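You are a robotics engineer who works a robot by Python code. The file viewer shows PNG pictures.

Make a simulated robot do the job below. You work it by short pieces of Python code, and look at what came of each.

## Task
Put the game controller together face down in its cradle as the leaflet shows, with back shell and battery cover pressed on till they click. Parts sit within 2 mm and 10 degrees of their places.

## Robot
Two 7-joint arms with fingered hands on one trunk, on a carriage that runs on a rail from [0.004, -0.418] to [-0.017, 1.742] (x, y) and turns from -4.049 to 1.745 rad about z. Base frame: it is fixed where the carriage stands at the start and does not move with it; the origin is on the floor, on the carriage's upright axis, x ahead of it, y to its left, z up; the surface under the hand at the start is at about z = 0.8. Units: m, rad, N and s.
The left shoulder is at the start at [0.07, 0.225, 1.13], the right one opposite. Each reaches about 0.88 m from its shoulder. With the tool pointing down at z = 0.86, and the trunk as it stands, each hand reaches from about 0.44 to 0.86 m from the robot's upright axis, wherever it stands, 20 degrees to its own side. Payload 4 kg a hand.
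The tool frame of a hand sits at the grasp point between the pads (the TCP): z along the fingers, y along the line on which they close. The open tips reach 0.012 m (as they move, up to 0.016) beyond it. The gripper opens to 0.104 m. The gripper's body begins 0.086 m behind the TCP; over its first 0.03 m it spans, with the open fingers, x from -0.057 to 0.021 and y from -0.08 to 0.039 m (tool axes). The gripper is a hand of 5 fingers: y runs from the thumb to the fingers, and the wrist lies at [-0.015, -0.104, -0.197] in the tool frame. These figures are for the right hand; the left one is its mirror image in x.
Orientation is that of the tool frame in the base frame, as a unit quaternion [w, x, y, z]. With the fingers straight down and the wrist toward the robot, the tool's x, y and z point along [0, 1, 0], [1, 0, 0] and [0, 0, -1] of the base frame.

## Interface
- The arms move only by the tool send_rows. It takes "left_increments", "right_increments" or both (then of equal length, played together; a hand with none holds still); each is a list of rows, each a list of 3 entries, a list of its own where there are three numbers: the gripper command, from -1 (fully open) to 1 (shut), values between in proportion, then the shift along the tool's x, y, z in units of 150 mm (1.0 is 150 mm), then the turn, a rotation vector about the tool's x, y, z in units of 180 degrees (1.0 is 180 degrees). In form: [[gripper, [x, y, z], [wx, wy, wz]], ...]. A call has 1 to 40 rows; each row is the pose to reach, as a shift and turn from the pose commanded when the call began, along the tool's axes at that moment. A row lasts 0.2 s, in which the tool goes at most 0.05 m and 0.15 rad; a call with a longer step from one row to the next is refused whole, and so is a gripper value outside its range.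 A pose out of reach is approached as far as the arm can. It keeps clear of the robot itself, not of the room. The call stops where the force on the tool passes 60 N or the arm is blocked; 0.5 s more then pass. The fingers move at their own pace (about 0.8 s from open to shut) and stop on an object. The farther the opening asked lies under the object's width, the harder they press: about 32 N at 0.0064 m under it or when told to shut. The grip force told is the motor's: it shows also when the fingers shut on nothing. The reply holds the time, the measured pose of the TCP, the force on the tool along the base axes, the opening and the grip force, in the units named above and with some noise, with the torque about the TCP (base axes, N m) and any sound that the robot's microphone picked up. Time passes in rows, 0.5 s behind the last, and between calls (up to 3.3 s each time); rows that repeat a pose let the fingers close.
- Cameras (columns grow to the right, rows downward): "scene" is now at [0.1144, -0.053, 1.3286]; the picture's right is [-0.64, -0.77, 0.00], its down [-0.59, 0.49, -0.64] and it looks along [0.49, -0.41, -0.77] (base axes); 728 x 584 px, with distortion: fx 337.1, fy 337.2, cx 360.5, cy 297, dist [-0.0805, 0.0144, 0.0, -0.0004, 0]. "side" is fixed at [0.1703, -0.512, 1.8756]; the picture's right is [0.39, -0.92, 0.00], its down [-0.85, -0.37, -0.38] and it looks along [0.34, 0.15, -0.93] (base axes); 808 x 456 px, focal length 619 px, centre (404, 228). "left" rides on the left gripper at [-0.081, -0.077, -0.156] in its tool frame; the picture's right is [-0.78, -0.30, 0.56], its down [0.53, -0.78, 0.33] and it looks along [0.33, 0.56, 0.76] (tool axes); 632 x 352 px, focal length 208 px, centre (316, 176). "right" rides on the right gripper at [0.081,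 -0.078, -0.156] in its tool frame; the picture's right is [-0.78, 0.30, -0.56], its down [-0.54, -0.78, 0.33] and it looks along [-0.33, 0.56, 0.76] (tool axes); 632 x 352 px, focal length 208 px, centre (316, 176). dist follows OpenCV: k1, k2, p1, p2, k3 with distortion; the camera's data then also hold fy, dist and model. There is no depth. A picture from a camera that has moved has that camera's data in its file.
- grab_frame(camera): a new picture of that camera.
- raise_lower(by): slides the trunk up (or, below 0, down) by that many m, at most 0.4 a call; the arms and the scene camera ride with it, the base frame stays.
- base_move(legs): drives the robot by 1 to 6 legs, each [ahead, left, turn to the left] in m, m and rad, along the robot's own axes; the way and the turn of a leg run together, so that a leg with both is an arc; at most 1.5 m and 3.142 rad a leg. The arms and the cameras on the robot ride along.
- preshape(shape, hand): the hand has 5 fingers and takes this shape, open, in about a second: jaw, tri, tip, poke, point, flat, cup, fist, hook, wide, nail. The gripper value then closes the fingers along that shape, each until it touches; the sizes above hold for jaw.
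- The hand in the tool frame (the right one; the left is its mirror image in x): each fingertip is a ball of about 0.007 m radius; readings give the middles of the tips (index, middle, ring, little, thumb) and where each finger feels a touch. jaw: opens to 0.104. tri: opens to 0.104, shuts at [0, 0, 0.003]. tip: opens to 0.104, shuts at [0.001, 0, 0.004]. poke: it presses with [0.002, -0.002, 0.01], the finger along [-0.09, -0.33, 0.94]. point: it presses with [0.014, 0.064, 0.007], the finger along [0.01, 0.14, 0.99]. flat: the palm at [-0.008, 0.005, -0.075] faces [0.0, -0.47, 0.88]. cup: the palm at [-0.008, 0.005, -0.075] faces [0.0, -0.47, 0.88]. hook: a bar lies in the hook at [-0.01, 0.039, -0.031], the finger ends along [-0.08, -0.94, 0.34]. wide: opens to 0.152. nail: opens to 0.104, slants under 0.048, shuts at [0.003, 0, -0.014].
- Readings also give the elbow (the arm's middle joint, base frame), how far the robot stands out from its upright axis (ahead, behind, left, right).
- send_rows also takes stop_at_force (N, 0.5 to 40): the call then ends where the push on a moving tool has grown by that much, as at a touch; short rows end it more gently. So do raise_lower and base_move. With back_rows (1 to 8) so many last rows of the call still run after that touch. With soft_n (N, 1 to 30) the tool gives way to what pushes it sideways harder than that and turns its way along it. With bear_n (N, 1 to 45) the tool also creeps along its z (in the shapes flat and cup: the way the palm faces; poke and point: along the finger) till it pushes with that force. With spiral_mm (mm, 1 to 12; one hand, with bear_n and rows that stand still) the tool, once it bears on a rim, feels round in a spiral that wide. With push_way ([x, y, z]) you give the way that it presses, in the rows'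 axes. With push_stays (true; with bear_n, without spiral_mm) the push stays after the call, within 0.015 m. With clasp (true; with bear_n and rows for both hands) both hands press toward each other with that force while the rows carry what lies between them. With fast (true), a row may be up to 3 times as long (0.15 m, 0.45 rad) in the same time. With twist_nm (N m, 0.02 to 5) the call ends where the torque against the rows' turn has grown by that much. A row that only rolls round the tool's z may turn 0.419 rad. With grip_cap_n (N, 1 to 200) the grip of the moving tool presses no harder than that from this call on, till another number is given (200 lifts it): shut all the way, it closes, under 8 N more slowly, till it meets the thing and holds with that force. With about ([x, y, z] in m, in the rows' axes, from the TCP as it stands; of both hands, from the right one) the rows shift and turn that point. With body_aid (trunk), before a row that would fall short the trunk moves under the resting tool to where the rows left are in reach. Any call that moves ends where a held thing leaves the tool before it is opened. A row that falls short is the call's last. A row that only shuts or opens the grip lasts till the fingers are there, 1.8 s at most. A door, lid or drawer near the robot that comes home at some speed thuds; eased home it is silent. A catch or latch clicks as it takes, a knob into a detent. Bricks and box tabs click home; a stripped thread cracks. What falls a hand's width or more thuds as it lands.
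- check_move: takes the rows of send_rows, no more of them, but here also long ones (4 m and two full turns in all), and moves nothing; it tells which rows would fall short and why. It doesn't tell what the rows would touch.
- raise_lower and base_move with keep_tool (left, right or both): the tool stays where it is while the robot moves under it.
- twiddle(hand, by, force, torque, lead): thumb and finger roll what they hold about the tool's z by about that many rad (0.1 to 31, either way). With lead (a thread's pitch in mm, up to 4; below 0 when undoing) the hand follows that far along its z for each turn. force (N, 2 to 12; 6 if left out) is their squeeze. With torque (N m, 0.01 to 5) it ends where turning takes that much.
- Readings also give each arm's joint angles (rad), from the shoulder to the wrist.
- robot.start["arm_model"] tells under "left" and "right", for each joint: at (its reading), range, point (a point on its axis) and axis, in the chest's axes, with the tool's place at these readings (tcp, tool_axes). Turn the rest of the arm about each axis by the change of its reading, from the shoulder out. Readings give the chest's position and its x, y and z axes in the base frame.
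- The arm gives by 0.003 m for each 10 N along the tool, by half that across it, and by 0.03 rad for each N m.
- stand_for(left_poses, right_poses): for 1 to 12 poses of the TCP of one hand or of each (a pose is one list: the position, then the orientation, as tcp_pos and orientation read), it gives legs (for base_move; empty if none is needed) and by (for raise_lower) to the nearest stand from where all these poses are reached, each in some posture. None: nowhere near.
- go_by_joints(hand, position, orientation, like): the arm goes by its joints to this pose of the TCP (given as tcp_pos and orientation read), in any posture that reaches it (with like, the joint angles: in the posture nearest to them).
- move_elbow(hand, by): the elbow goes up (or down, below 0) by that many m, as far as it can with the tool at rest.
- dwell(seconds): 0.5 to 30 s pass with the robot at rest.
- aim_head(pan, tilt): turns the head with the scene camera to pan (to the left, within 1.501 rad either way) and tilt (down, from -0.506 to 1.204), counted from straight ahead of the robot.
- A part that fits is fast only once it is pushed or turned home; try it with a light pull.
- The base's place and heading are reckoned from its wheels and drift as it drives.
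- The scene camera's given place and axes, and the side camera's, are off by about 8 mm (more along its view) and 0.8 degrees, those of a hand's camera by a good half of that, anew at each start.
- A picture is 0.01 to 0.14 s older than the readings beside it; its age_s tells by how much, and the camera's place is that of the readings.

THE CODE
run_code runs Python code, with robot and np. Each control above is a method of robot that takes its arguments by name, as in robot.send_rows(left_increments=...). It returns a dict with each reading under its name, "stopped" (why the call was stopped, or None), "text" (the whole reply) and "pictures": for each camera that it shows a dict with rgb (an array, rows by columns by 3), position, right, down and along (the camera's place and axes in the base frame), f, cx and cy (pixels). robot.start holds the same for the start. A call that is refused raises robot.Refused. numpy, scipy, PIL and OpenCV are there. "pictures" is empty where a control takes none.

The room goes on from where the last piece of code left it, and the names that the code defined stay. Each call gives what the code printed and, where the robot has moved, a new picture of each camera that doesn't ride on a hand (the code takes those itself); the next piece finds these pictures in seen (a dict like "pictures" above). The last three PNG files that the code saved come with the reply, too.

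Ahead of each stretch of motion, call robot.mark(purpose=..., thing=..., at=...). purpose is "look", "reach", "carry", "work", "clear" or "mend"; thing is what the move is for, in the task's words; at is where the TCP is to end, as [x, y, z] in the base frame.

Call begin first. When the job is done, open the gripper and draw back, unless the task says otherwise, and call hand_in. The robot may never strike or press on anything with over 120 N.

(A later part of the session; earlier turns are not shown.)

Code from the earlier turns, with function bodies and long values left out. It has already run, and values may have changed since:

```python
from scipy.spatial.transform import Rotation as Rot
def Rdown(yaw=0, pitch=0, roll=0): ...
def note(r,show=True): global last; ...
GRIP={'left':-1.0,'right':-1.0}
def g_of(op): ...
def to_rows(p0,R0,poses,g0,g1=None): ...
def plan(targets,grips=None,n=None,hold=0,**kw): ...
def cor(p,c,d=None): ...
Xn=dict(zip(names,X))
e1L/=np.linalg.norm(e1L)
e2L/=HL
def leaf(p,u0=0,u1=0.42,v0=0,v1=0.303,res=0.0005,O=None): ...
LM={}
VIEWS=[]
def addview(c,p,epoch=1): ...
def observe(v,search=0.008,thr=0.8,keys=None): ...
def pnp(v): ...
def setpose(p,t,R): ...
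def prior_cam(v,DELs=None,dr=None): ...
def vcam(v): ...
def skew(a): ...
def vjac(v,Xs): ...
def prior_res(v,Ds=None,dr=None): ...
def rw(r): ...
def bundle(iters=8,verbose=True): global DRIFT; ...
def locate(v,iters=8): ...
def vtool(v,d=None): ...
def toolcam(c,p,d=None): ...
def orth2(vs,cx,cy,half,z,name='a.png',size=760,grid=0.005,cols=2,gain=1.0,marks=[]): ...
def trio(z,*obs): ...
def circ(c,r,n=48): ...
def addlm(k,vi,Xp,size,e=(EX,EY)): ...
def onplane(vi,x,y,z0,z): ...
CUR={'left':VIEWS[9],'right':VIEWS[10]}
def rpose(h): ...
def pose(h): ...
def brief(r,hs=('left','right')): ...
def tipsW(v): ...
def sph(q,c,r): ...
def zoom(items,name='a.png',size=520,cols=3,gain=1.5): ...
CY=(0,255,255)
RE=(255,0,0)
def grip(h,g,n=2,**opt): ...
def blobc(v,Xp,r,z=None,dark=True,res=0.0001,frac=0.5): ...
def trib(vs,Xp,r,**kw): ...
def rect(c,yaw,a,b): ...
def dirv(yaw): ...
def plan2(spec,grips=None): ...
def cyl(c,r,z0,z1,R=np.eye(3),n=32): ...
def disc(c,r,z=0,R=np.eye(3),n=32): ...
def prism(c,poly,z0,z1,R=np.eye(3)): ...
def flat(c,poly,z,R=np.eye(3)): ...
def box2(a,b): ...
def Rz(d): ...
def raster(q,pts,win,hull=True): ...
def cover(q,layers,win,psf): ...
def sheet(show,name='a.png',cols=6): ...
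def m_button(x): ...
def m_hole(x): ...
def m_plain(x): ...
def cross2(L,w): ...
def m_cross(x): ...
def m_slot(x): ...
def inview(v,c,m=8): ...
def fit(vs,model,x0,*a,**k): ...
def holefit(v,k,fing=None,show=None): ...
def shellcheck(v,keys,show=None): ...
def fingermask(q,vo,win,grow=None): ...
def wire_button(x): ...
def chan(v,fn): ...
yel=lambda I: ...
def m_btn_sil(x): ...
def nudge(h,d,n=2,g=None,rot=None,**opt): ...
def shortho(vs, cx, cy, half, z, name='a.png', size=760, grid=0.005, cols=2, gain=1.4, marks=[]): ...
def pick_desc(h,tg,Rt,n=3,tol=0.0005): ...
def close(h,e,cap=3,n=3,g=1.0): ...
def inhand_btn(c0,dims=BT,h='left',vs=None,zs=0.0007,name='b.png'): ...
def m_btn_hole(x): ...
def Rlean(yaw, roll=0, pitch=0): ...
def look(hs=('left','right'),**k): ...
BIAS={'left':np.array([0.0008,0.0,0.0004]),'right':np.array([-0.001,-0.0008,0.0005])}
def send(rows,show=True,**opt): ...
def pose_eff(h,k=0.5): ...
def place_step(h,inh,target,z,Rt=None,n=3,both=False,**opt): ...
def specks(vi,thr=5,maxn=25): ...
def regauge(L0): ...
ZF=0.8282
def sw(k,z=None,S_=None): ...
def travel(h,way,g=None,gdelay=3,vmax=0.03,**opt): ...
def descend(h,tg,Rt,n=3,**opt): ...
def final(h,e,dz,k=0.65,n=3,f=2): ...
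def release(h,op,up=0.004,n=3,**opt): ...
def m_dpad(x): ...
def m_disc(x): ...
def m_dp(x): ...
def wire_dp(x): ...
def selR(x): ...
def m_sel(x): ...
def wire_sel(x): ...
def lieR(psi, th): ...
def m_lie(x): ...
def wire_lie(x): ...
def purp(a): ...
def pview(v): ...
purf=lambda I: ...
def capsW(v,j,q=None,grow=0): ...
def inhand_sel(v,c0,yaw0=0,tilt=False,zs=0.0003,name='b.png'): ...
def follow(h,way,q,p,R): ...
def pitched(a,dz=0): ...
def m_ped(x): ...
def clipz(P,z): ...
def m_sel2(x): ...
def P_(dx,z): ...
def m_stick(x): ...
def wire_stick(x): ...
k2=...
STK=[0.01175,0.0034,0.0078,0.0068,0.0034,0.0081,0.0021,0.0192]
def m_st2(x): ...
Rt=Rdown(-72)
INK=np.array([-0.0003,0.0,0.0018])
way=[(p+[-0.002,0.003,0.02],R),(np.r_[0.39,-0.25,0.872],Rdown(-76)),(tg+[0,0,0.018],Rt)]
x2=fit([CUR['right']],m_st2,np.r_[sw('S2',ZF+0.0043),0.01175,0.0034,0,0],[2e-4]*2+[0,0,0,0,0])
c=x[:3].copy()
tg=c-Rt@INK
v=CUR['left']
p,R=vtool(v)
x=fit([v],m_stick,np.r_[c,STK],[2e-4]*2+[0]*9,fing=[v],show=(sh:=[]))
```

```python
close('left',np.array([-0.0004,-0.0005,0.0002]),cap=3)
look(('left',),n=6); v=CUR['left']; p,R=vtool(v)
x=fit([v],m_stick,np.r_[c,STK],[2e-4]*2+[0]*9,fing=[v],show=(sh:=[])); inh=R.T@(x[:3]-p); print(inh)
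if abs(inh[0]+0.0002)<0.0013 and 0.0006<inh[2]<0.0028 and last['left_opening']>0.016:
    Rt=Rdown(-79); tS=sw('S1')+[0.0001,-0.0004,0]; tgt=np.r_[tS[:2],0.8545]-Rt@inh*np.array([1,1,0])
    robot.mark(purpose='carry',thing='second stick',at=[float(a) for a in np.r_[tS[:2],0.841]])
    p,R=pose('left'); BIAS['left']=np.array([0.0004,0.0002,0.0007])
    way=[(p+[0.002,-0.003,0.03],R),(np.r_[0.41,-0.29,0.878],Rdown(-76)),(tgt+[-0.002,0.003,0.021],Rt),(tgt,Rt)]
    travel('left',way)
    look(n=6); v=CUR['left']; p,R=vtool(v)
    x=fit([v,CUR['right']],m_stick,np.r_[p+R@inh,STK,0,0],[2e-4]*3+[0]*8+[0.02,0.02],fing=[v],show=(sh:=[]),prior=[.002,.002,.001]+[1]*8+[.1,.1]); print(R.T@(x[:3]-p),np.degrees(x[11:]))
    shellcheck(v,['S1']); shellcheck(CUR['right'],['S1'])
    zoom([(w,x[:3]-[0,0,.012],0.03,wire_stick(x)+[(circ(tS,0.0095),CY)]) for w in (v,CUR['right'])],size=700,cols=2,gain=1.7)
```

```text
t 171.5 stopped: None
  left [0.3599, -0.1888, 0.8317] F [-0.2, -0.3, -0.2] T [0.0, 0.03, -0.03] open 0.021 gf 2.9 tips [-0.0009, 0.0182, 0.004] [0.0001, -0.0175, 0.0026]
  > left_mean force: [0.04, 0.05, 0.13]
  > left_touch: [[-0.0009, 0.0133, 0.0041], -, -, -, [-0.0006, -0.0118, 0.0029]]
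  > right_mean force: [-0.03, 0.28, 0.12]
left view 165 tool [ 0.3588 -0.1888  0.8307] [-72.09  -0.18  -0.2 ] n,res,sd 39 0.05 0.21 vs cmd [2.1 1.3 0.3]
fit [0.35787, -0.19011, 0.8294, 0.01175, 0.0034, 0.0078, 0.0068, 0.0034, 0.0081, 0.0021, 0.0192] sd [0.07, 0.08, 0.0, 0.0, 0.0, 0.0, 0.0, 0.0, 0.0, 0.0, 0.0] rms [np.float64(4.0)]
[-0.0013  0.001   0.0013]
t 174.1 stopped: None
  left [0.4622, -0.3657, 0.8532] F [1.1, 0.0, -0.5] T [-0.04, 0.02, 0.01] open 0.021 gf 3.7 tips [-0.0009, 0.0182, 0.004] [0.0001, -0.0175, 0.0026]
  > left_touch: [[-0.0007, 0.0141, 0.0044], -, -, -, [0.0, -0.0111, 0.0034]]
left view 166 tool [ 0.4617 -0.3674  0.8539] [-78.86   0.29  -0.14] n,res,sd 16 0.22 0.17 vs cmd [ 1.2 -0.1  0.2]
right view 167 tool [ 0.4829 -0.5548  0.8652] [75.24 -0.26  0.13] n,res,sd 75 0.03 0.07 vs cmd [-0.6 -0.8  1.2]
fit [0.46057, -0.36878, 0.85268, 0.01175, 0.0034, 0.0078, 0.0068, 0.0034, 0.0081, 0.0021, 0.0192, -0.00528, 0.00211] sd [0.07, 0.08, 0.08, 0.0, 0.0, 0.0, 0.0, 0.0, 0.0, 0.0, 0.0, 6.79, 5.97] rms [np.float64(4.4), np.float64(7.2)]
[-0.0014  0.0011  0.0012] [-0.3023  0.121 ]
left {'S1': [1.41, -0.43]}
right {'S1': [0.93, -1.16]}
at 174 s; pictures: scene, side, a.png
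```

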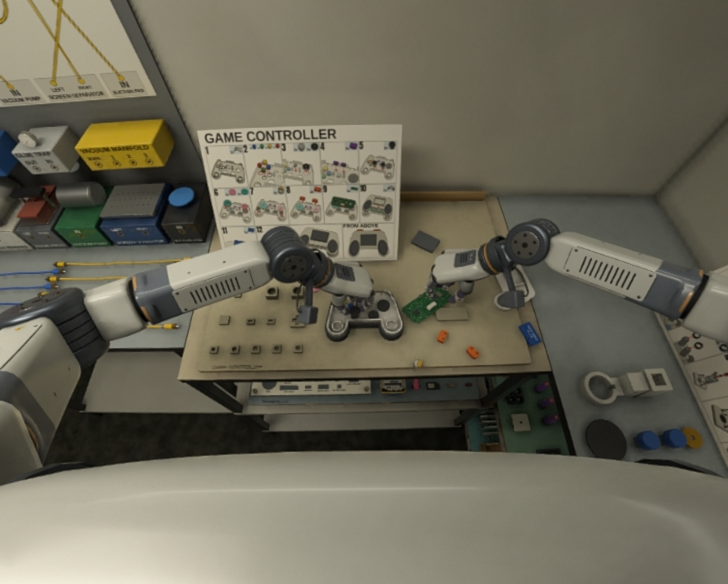

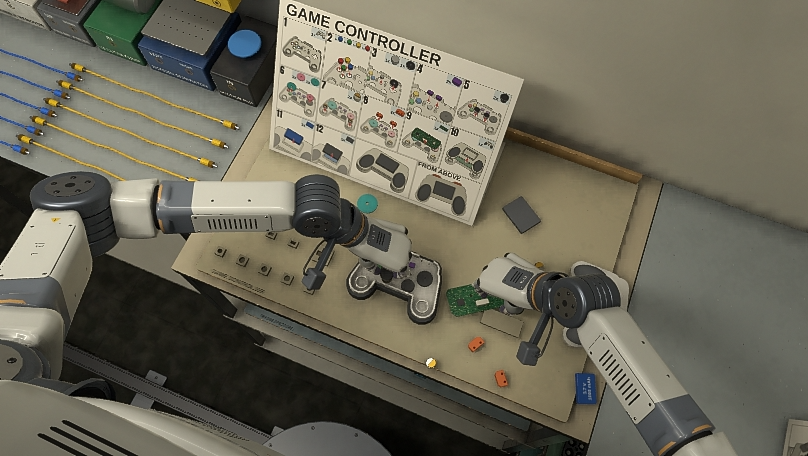

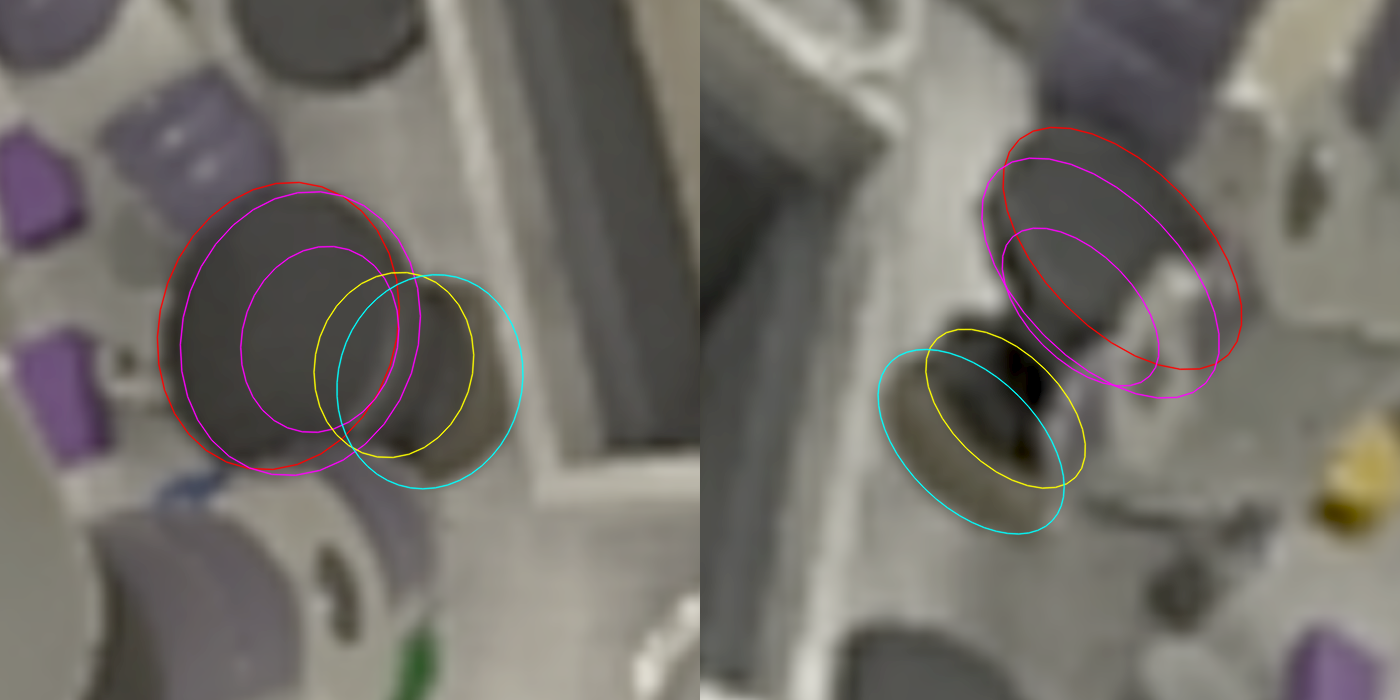

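```python
inh=np.array([-0.0014,0.0011,0.0012]); tS=sw('S1')+[0.0,-0.0003,0]
e=place_step('left',inh,tS,0.8408,Rt,n=4,both=True,stop_at_force=2.5)
v=CUR['left']; p,R=vtool(v)
x=fit([v,CUR['right']],m_stick,np.r_[p+R@inh,STK[:7],0.0105,0,0],[2e-4]*3+[0]*8+[0,0],fing=[v],show=(sh:=[]),prior=[.002,.002,.0006]+[1]*8+[.1,.1]); print(R.T@(x[:3]-p),(x[:3]-sw('S1'))*1000)
zoom([(w,x[:3]-[0,0,.005],0.03,wire_stick(x)[:2]+[(circ(tS,0.0095),CY)]) for w in (v,CUR['right'])],size=700,cols=2,gain=1.7)
```

```text
t 175.4 stopped: None
  left [0.4619, -0.3664, 0.8408] F [-0.3, 0.6, 0.7] T [-0.02, 0.02, -0.01] open 0.021 gf 2.7 tips [-0.0009, 0.0182, 0.004] [0.0001, -0.0175, 0.0026]
  > left_touch: [[-0.0012, 0.0124, 0.0041], -, -, -, [-0.0013, -0.0118, 0.0046]]
left view 168 tool [ 0.4609 -0.3675  0.8399] [-78.76  -0.23  -0.12] n,res,sd 17 0.13 0.22 vs cmd [ 0.6 -0.6 -0.4]
right view 169 tool [ 0.4829 -0.555   0.865 ] [75.22 -0.27  0.15] n,res,sd 74 0.03 0.08 vs cmd [-0.6 -1.   1. ]
part err [0.19 0.72] z 0.8399
fit [0.45992, -0.36857, 0.83859, 0.01175, 0.0034, 0.0078, 0.0068, 0.0034, 0.0081, 0.0021, 0.0105, 0.0, 0.0] sd [0.07, 0.07, 0.1, 0.0, 0.0, 0.0, 0.0, 0.0, 0.0, 0.0, 0.0, 0.0, 0.0] rms [np.float64(5.0), np.float64(7.1)]
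[-0.0012  0.0009  0.0014] [-0.0229 -0.7616 10.3916]
at 175 s; pictures: scene, side, a.png
```

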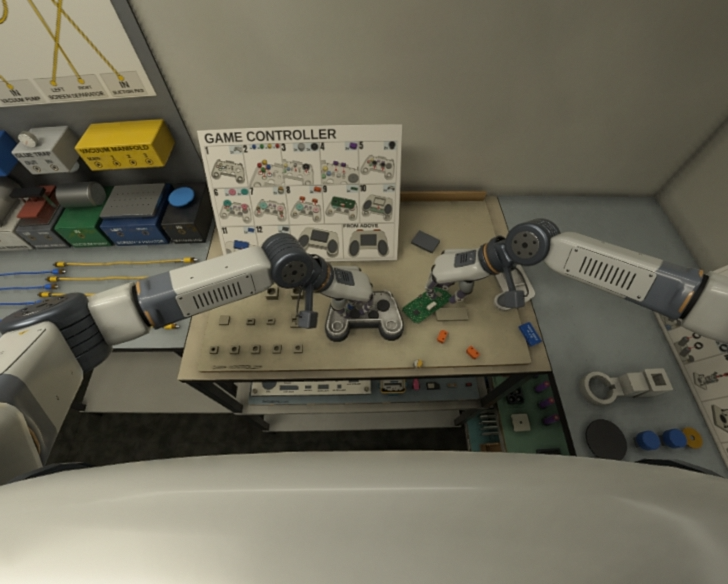

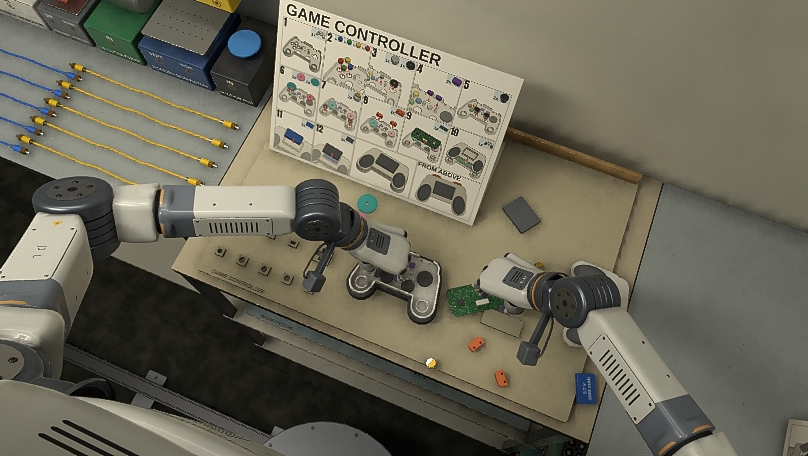

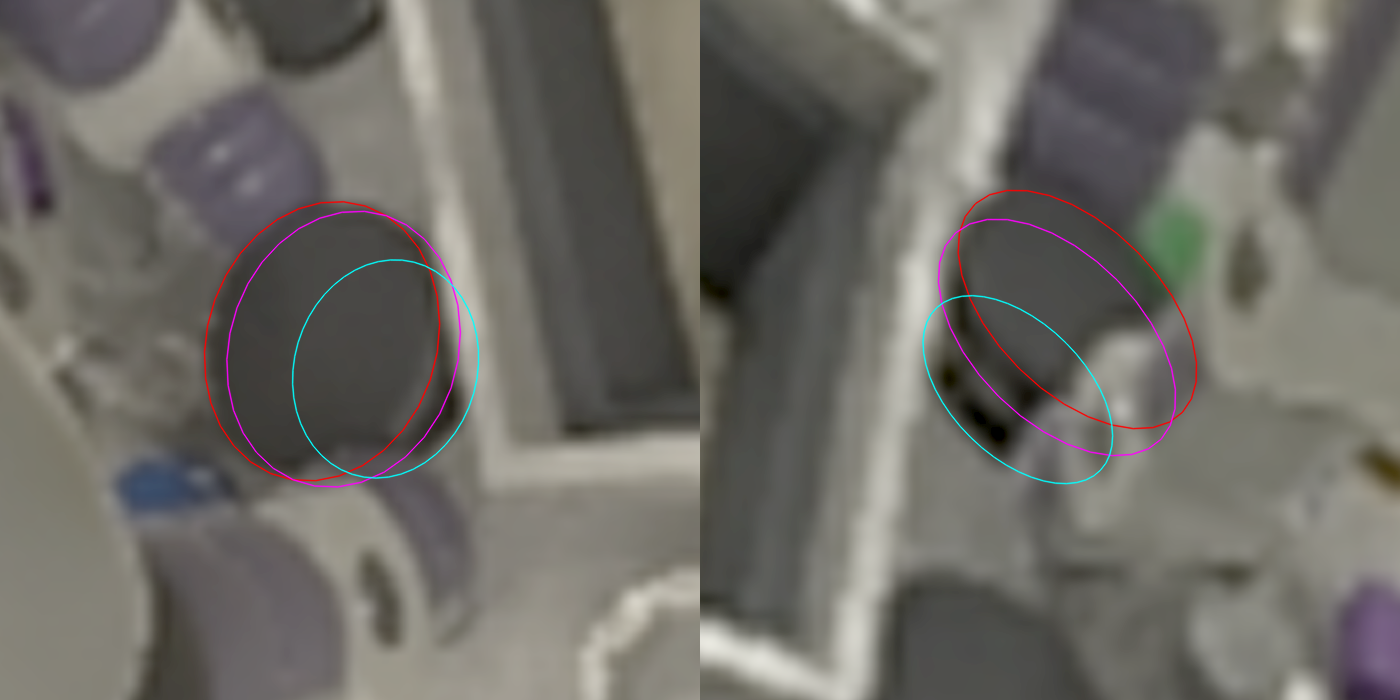

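```python
robot.mark(purpose='clear',thing='second stick',at=[0.461,-0.3675,0.848])
release('left',0.029,up=0.008)
look(n=6); v=CUR['left']
x=fit([v,CUR['right']],m_st2,np.r_[sw('S1',ZF+0.005),0.01175,0.0034,0,0],[2e-4]*3+[0,0,0.02,0.02],fing=[v],show=(sh:=[]),prior=[1,1,1,1,1,.1,.1]); print((x[:3]-sw('S1'))*1000,np.degrees(x[5:]))
zoom([(w,x[:3],0.03,[(circ(x[:3],0.01175),RE)]) for w in (v,CUR['right'])],size=600,cols=2,gain=1.7)
te=np.array([0.584,-0.273,0.812]); pk=np.array([0.546,-0.273,0.812])
ds=sorted([(np.linalg.norm(vcam(w)['position']-(te+pk)/2),i,w['c'],(vcam(w)['position']-(te+pk)/2).round(2).tolist()) for i,w in enumerate(VIEWS) if 't' in w and inview(w,te,10) and inview(w,pk,10)])
print([(i,c_,d_) for _,i,c_,d_ in ds[:45]])
zoom([(VIEWS[i],(te+pk)/2,0.045,[]) for i in [d[1] for d in ds[:8]]+[130,137,163,106]],'b.png',size=380,cols=4)
```

```text
t 177.2 stopped: None
  left [0.4615, -0.3662, 0.8498] F [-0.7, -0.4, -0.1] T [0.02, 0.03, -0.01] open 0.0279 gf 0.0 tips [-0.0003, 0.0208, 0.0038] [-0.0001, -0.0217, 0.0035]
left view 170 tool [ 0.4613 -0.367   0.8488] [-78.89  -0.18  -0.16] n,res,sd 16 0.15 0.14 vs cmd [ 0.9 -0.1  0.5]
right view 171 tool [ 0.4829 -0.555   0.865 ] [75.23 -0.27  0.15] n,res,sd 76 0.03 0.07 vs cmd [-0.6 -1.   1. ]
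fit [0.46071, -0.36857, 0.83254, 0.01175, 0.0034, 0.01045, 0.07559] sd [0.06, 0.05, 0.08, 0.0, 0.0, 8.23, 7.86] rms [np.float64(5.2), np.float64(8.5)]
[ 0.7663 -0.7595  4.3389] [0.5989 4.3308]
[(54, 'left', [-0.1, -0.01, 0.17]), (55, 'left', [-0.1, -0.01, 0.17]), (50, 'left', [-0.09, -0.01, 0.17]), (49, 'left', [-0.09, -0.01, 0.17]), (81, 'left', [-0.11, -0.02, 0.17]), (82, 'left', [-0.11, -0.02, 0.17]), (47, 'left', [-0.1, -0.01, 0.19]), (53, 'left', [-0.1, -0.01, 0.19]), (51, 'left', [-0.1, -0.01, 0.2]), (79, 'left', [-0.11, -0.02, 0.19]), (34, 'left', [-0.14, 0.04, 0.17]), (35, 'left', [-0.14, 0.04, 0.17]), (33, 'left', [-0.14, 0.04, 0.19]), (36, 'left', [-0.14, 0.04, 0.19]), (45, 'left', [-0.17, -0.03, 0.19]), (43, 'left', [-0.17, -0.03, 0.19]), (41, 'left', [-0.17, -0.03, 0.19]), (106, 'left', [-0.19, -0.05, 0.18]), (105, 'left', [-0.19, -0.05, 0.18]), (39, 'left', [-0.17, -0.03, 0.2]), (58, 'left', [-0.19, -0.01, 0.19]), (60, 'left', [-0.19, -0.01, 0.19]), (59, 'left', [-0.19, -0.01, 0.19]), (62, 'left', [-0.19, -0.01, 0.19]), (66, 'left', [-0.19, -0.08, 0.18]), (68, 'left', [-0.19, -0.08, 0.18]), (67, 'left', [-0.19, -0.08, 0.18]), (70, 'left', [-0.19, -0.08, 0.18]), (69, 'left', [-0.19, -0.08, 0.18]), (56, 'left', [-0.19, -0.01, 0.2]), (101, 'left', [-0.19, -0.05, 0.19]), (103, 'left', [-0.19, -0.05, 0.19]), (168, 'left', [-0.2, -0.03, 0.19]), (23, 'right', [-0.21, -0.08, 0.16]), (24, 'right', [-0.21, -0.08, 0.16]), (75, 'left', [-0.17, -0.11, 0.19]), (170, 'left', [-0.2, -0.03, 0.2]), (73, 'left', [-0.18, -0.11, 0.2]), (77, 'left', [-0.17, -0.11, 0.2]), (166, 'left', [-0.2, -0.03, 0.2]), (64, 'left', [-0.19, -0.08, 0.2]), (107, 'left', [-0.19, -0.05, 0.21]), (71, 'left', [-0.17, -0.11, 0.2]), (21, 'right', [-0.21, -0.08, 0.19]), (26, 'right', [-0.21, -0.08, 0.2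])]
at 177 s; pictures: scene, side, a.png, b.png
```

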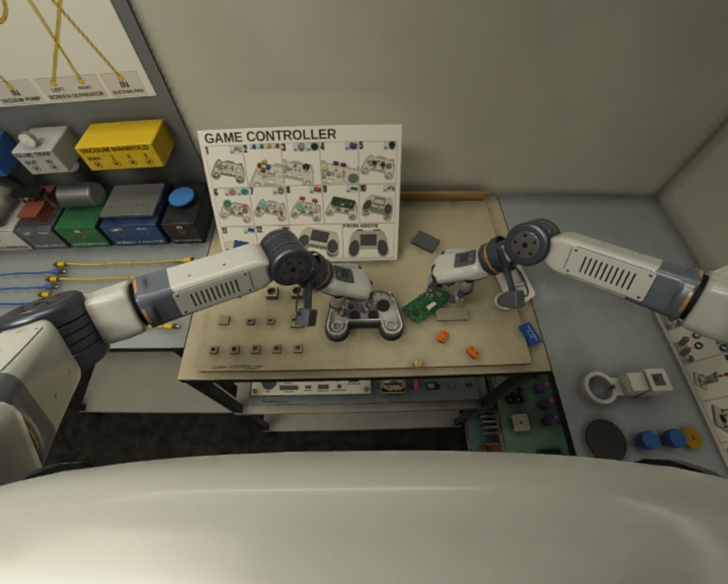

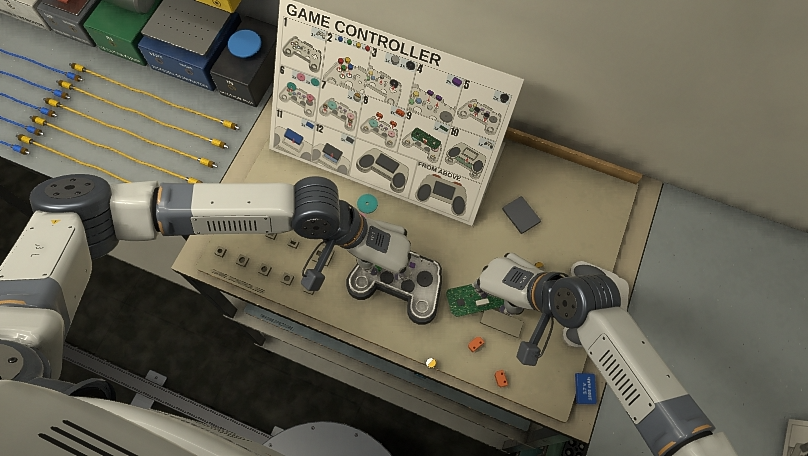

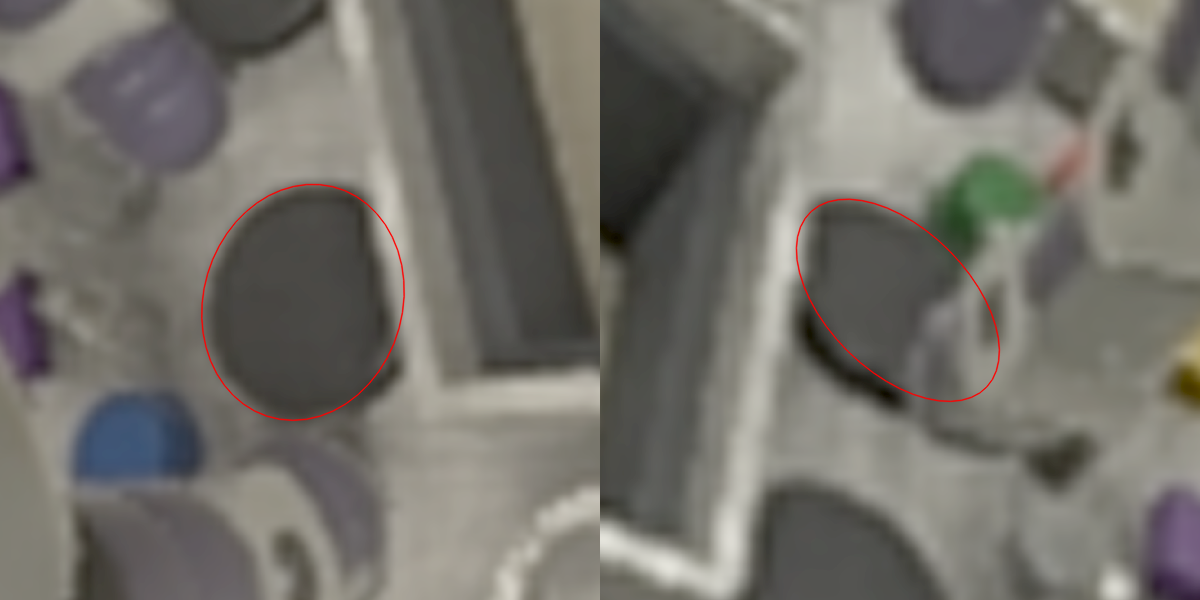

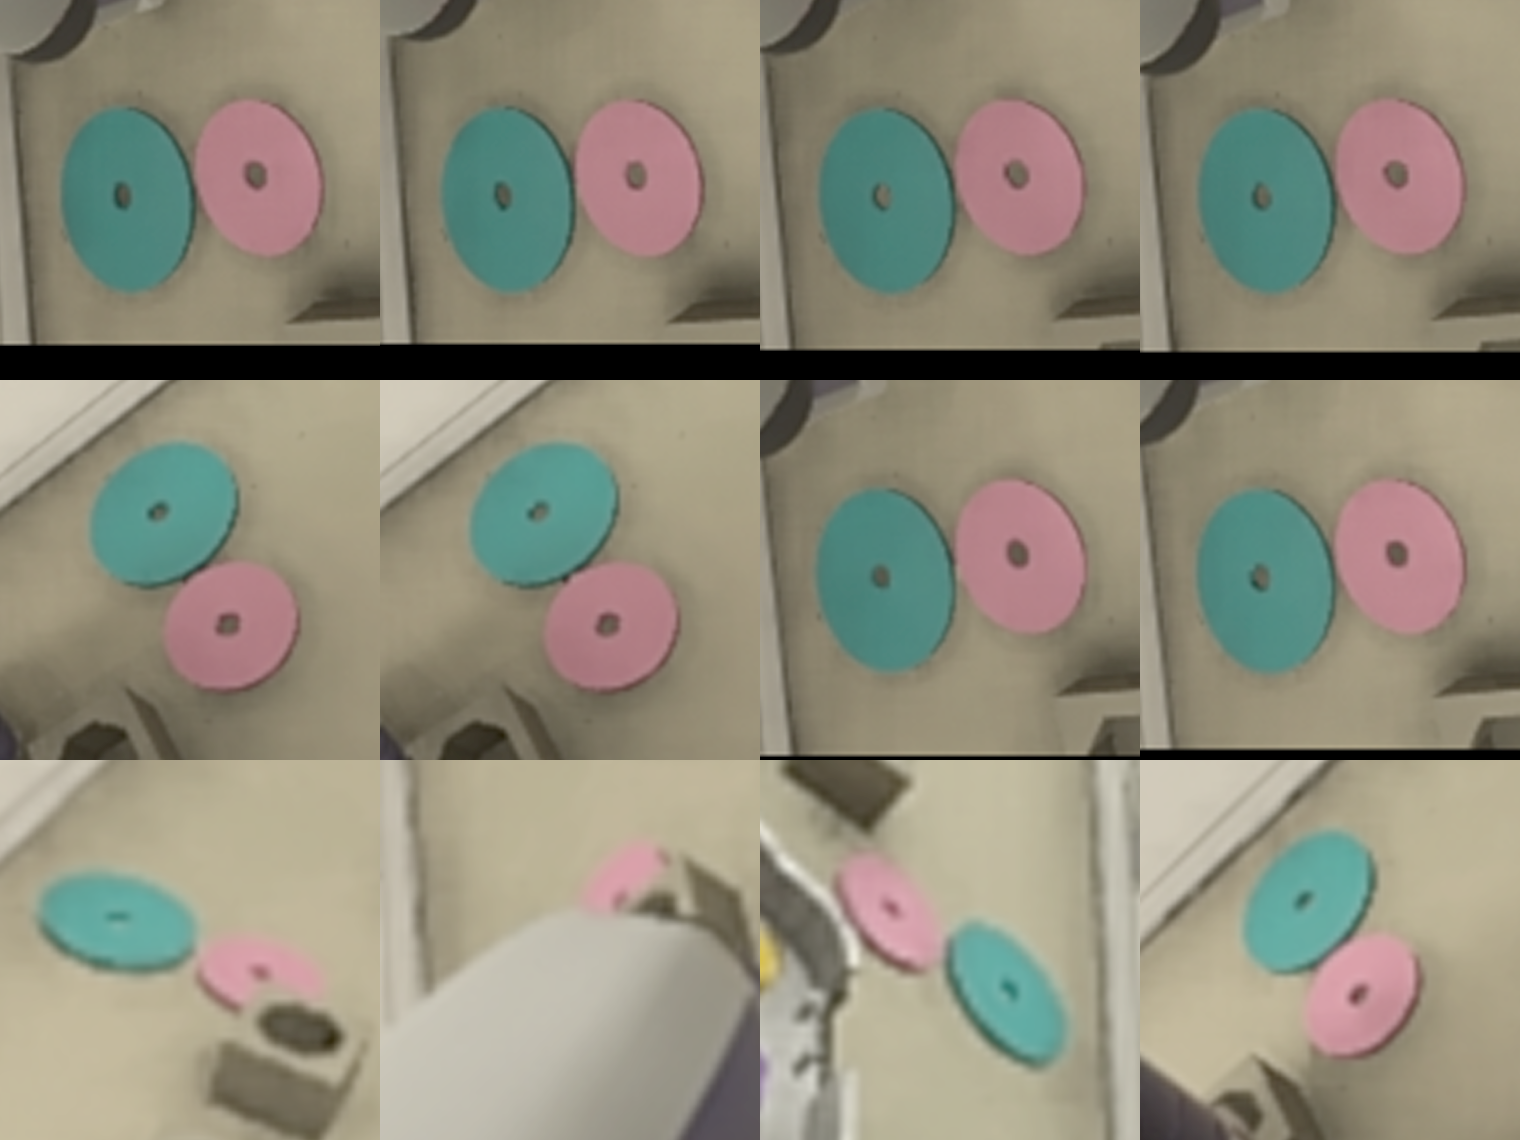

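```python
def m_pad(x):
    c=x[:3]; r,t,rh=x[3:6]; R=Rot.from_rotvec([x[6],x[7],0]).as_matrix() if len(x)>6 else np.eye(3)
    return [cyl(c,r,-t,0,R),disc(c,r,0,R),disc(c,rh,0,R),[disc(c,rh,0,R),disc(c,rh,-t,R)]]
ids=[54,81,34,106,130,163]
sh=[]
xt=fit([VIEWS[i] for i in ids],m_pad,[0.584,-0.273,0.812,0.0195,0.002,0.0025],[2e-4]*6,show=sh)
xk=fit([VIEWS[i] for i in ids if i!=130],m_pad,[0.546,-0.273,0.812,0.015,0.002,0.0025],[2e-4]*6,show=sh)
sheet(sh,'a.png',6)
zoom([(VIEWS[i],sw('C',ZF+.005),0.014,[]) for i in (163,153,106,103,130,137)]+[(VIEWS[i],sw('D',ZF+.005),0.014,[]) for i in (163,116,115,156,130,137)],'b.png',size=260,cols=6,gain=1.6)
```

```text
fit [0.58386, -0.27384, 0.81265, 0.01922, 0.00263, 0.00256] sd [0.03, 0.01, 0.04, 0.02, 0.05, 0.04] rms [np.float64(2.8), np.float64(4.1), np.float64(4.1), np.float64(4.8), np.float64(5.0), np.float64(5.8)]
fit [0.547, -0.27405, 0.8127, 0.01505, 0.00246, 0.00267] sd [0.03, 0.01, 0.04, 0.02, 0.09, 0.02] rms [np.float64(3.4), np.float64(3.5), np.float64(4.2), np.float64(5.2), np.float64(7.7)]
at 177 s; pictures: a.png, b.png
```

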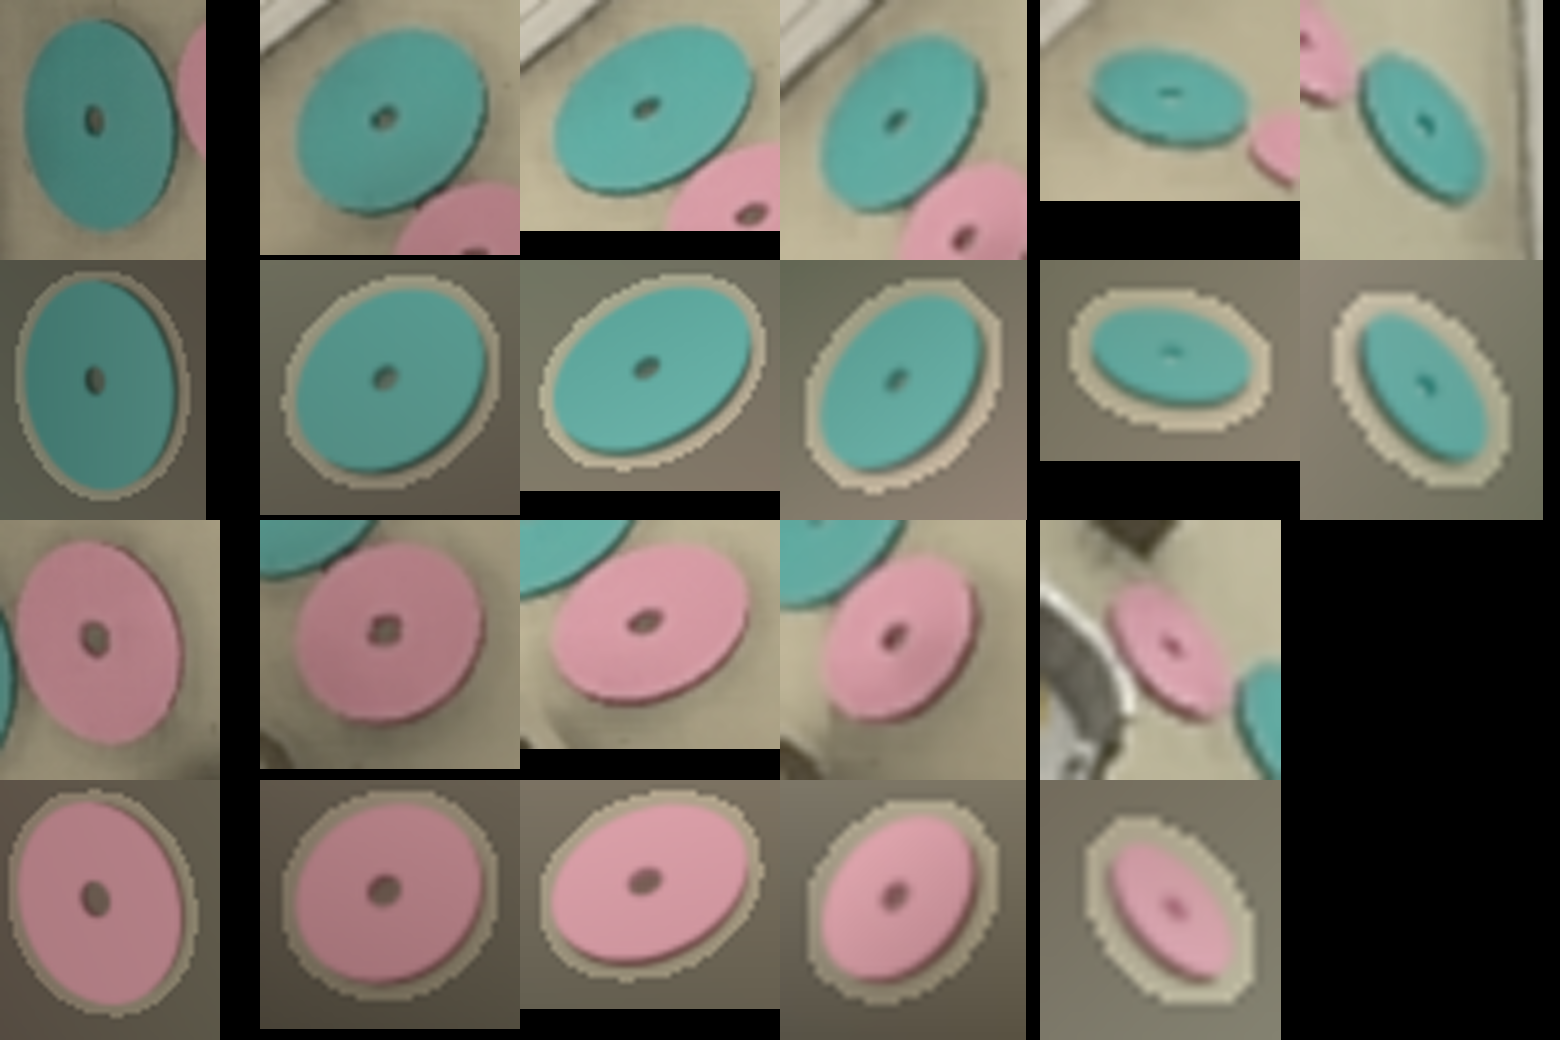

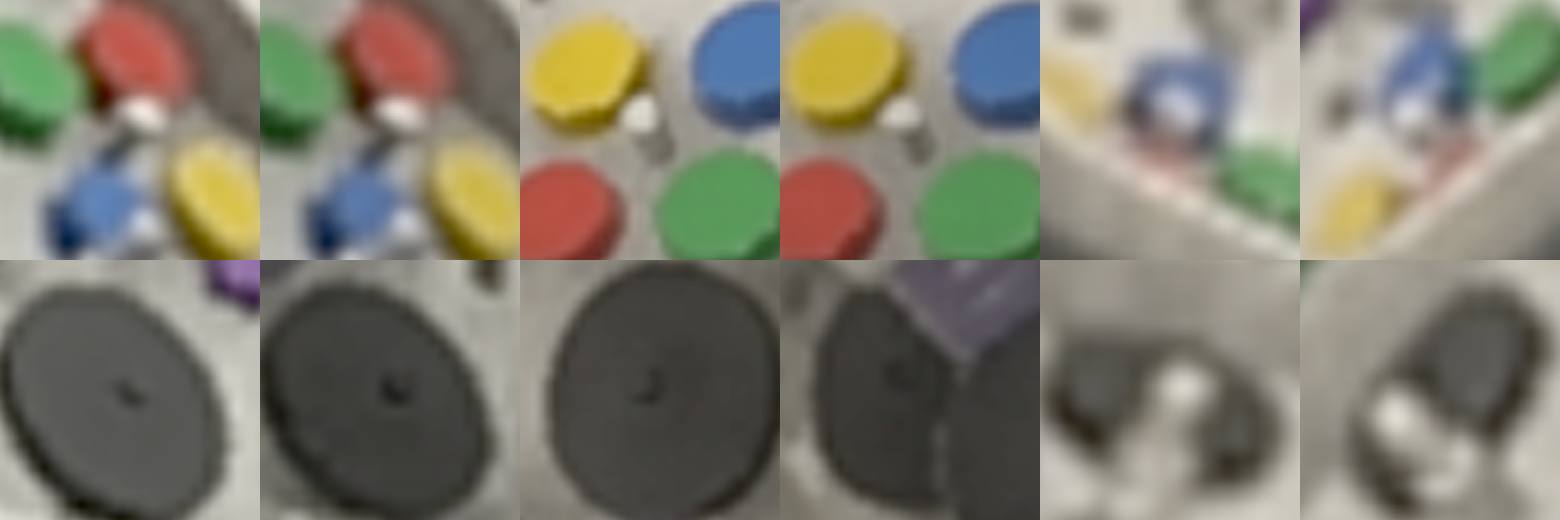

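```python
O=Xn['lfTL']; print(O,e1L,e2L); nL=np.cross(e1L,e2L); nL*=-np.sign(nL[0]); print(nL)
for z in (0.81,0.84,0.87,0.9,1.0): 
    y=-0.274; print(z, round(O[0]-(nL[1]*(y-O[1])+nL[2]*(z-O[2]))/nL[0],4))
orth2([VIEWS[81],VIEWS[106]],0.555,-0.274,0.08,0.8125,'a.png',size=760,grid=0.01,gain=1.3)
p,R=pose('left')
for pos,yw in ((xk[:2],-108),(xt[:2],-90),(xt[:2],-100)):
    Rt=Rdown(yw); tg=np.r_[pos,0.806]; r=robot.check_move(**plan({'left':[(p+[0,0,0.02],R),(tg+[0,0,0.06],Rt),(tg,Rt)]})); print(yw,r['text'][:200])
    H=np.array([[0.058,0.02,-0.086],[0.058,-0.04,-0.086],[0.054,0.035,-0.068],[0.015+0.055,-0.104,-0.197],[0.03,0.065,-0.05]])@Rt.T+tg; print(((H-O)@nL*1000).round(0))
```

```text
[ 0.766  -0.0479  1.0705] [ 0.0167 -0.9998 -0.007 ] [-0.505  -0.0024 -0.8631]
[-0.8629 -0.0179  0.505 ]
0.81 0.6182
0.84 0.6358
0.87 0.6534
0.9 0.6709
1.0 0.7294
-108 every row is in reach
left fingertips at the last pose, as now bent (base frame): [[0.541, -0.293, 0.803], [0.557, -0.273, 0.856], [0.573, -0.275, 0.863], [0.584, -0.278, 0.87], [0.554, -0.252, 0.804]
[61. 44. 60. 72. 79.]
-90 every row is in reach
left fingertips at the last pose, as now bent (base frame): [[0.584, -0.294, 0.803], [0.593, -0.269, 0.856], [0.609, -0.267, 0.863], [0.62, -0.267, 0.87], [0.584, -0.251, 0.804]]
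[21. 20. 16. 65. 28.]
-100 every row is in reach
left fingertips at the last pose, as now bent (base frame): [[0.581, -0.294, 0.803], [0.594, -0.271, 0.856], [0.61, -0.271, 0.863], [0.621, -0.273, 0.87], [0.588, -0.252, 0.804]]
[25. 15. 22. 50. 38.]
at 177 s; pictures: scene, side, a.png
```

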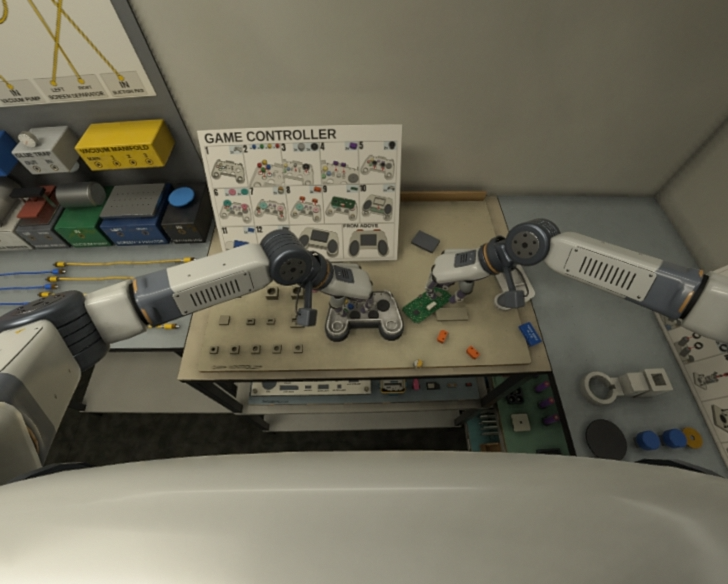

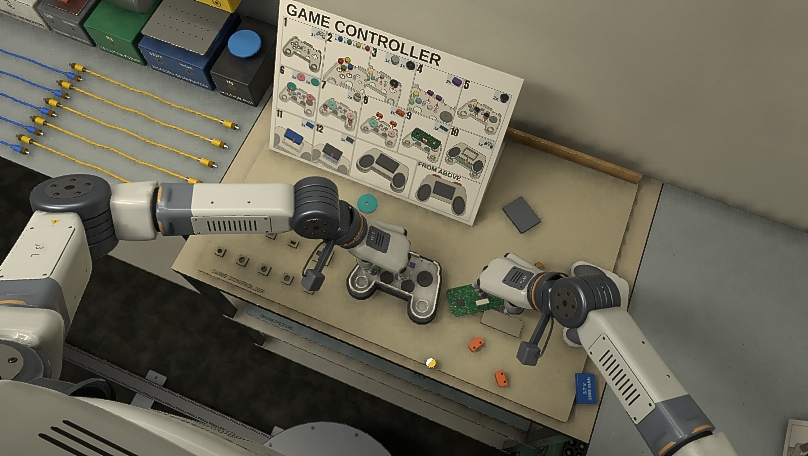

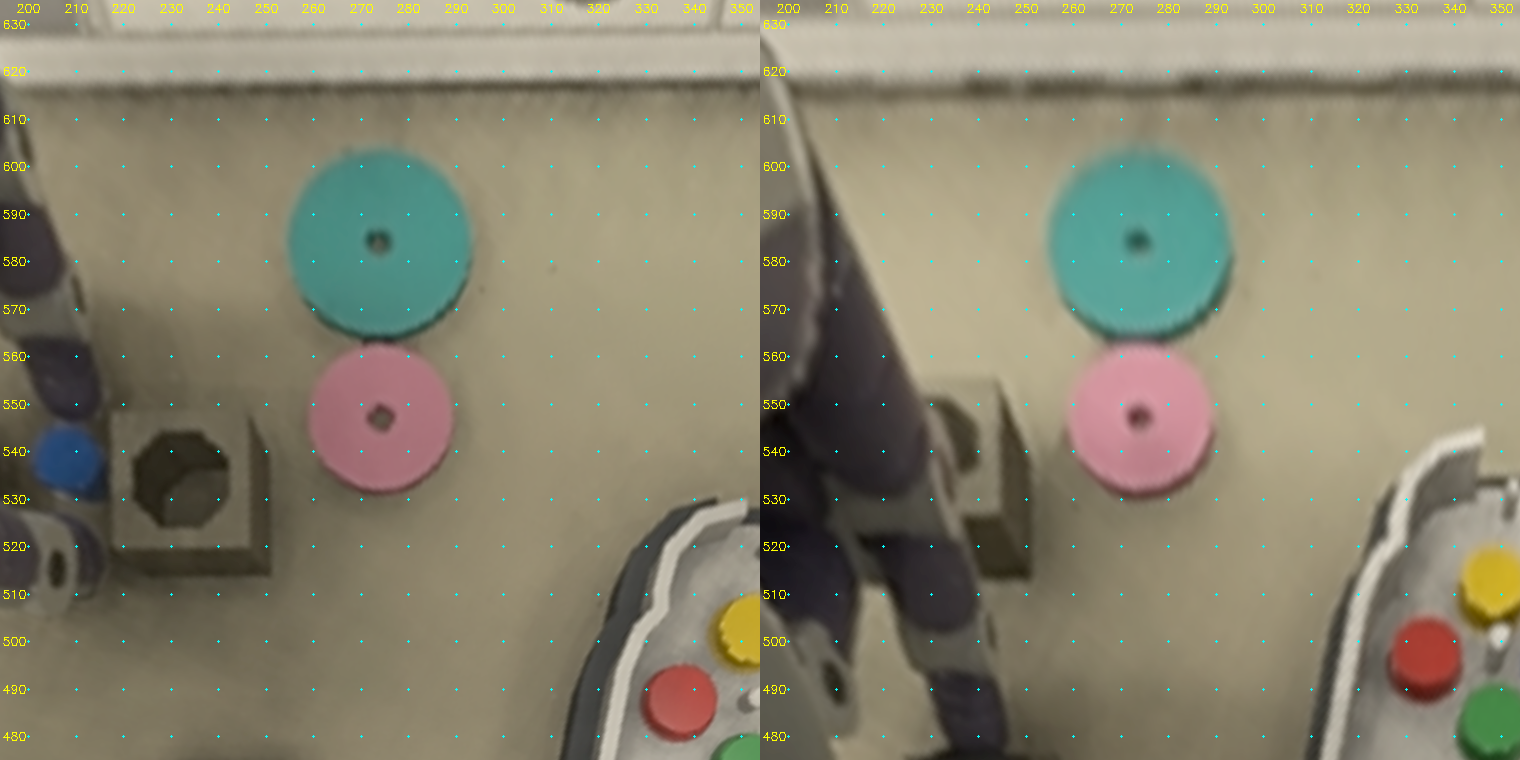

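```python
LM['teal']['gone']=True; LM['pink']['gone']=True
Rt=Rdown(-90); NC=np.array([-0.002,0,-0.014]); tg=np.r_[xt[:2],0.804]-Rt@np.r_[NC[:2],0]
robot.mark(purpose='reach',thing='teal pad',at=[float(a) for a in tg])
p,R=pose('left')
travel('left',[(p+[0.003,0.003,0.018],R),(tg+[-0.004,0,0.06],Rt)],vmax=0.035)
note(robot.preshape(shape='nail',hand='left'),False); GRIP['left']=-1
p,R=pose_eff('left')
ps=[(p+(tg+[0,0,0.013]-p)*s,Rt) for s in (0.1,0.3,0.55,0.8,0.95,1)]
send({'left_increments':to_rows(p,R,ps,g_of(0.044))},stop_at_force=4)
look(n=6); v=CUR['left']; p,R=vtool(v); T=tipsW(v); print(T.round(4),v['tips'].round(4))
x=fit([v],m_pad,xt,[2e-4]*2+[0]*4,fing=[v],show=(sh:=[])); print(R.T@(x[:3]-p))
zoom([(w,x[:3]+[0,0,.01],0.055,[(circ(x[:3],x[3]),RE),(sph(vcam(w),T[0],.0063),CY),(sph(vcam(w),T[4],.0077),CY)]) for w in (v,CUR['right'])],size=750,cols=2)
```

```text
t 179.0 stopped: None
  left [0.5806, -0.2743, 0.8636] F [0.1, 0.3, 0.6] T [0.02, -0.02, -0.01] open 0.028 gf 0.0 tips [-0.0003, 0.0208, 0.0038] [0.0004, -0.0232, 0.0033]
t 183.5 stopped: None
  left [0.5875, -0.272, 0.8187] F [0.1, 0.2, -0.2] T [0.02, 0.02, 0.04] open 0.0431 gf 0.0 tips [-0.0014, 0.0288, -0.0134] [-0.002, -0.0303, -0.0142]
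left view 172 tool [ 0.5866 -0.2739  0.8176] [-89.95   0.04   0.19] n,res,sd 22 0.12 0.11 vs cmd [ 0.8 -0.6  0.7]
right view 173 tool [ 0.4829 -0.5549  0.865 ] [75.23 -0.27  0.15] n,res,sd 63 0.03 0.07 vs cmd [-0.6 -0.9  1. ]
[[ 0.5852 -0.3027  0.831 ]
 [ 0.5944 -0.2712  0.8643]
 [ 0.6116 -0.2674  0.8727]
 [ 0.623  -0.2661  0.8799]
 [ 0.5845 -0.2436  0.8318]] [[-0.0014  0.0288 -0.0134]
 [ 0.008  -0.0028 -0.0467]
 [ 0.0252 -0.0065 -0.055 ]
 [ 0.0366 -0.0078 -0.0622]
 [-0.002  -0.0303 -0.0142]]
fit [0.58364, -0.27386, 0.81265, 0.01922, 0.00263, 0.00256] sd [0.04, 0.04, 0.0, 0.0, 0.0, 0.0] rms [np.float64(3.4)]
[-0.003  -0.0001  0.005 ]
at 184 s; pictures: scene, side, a.png
```

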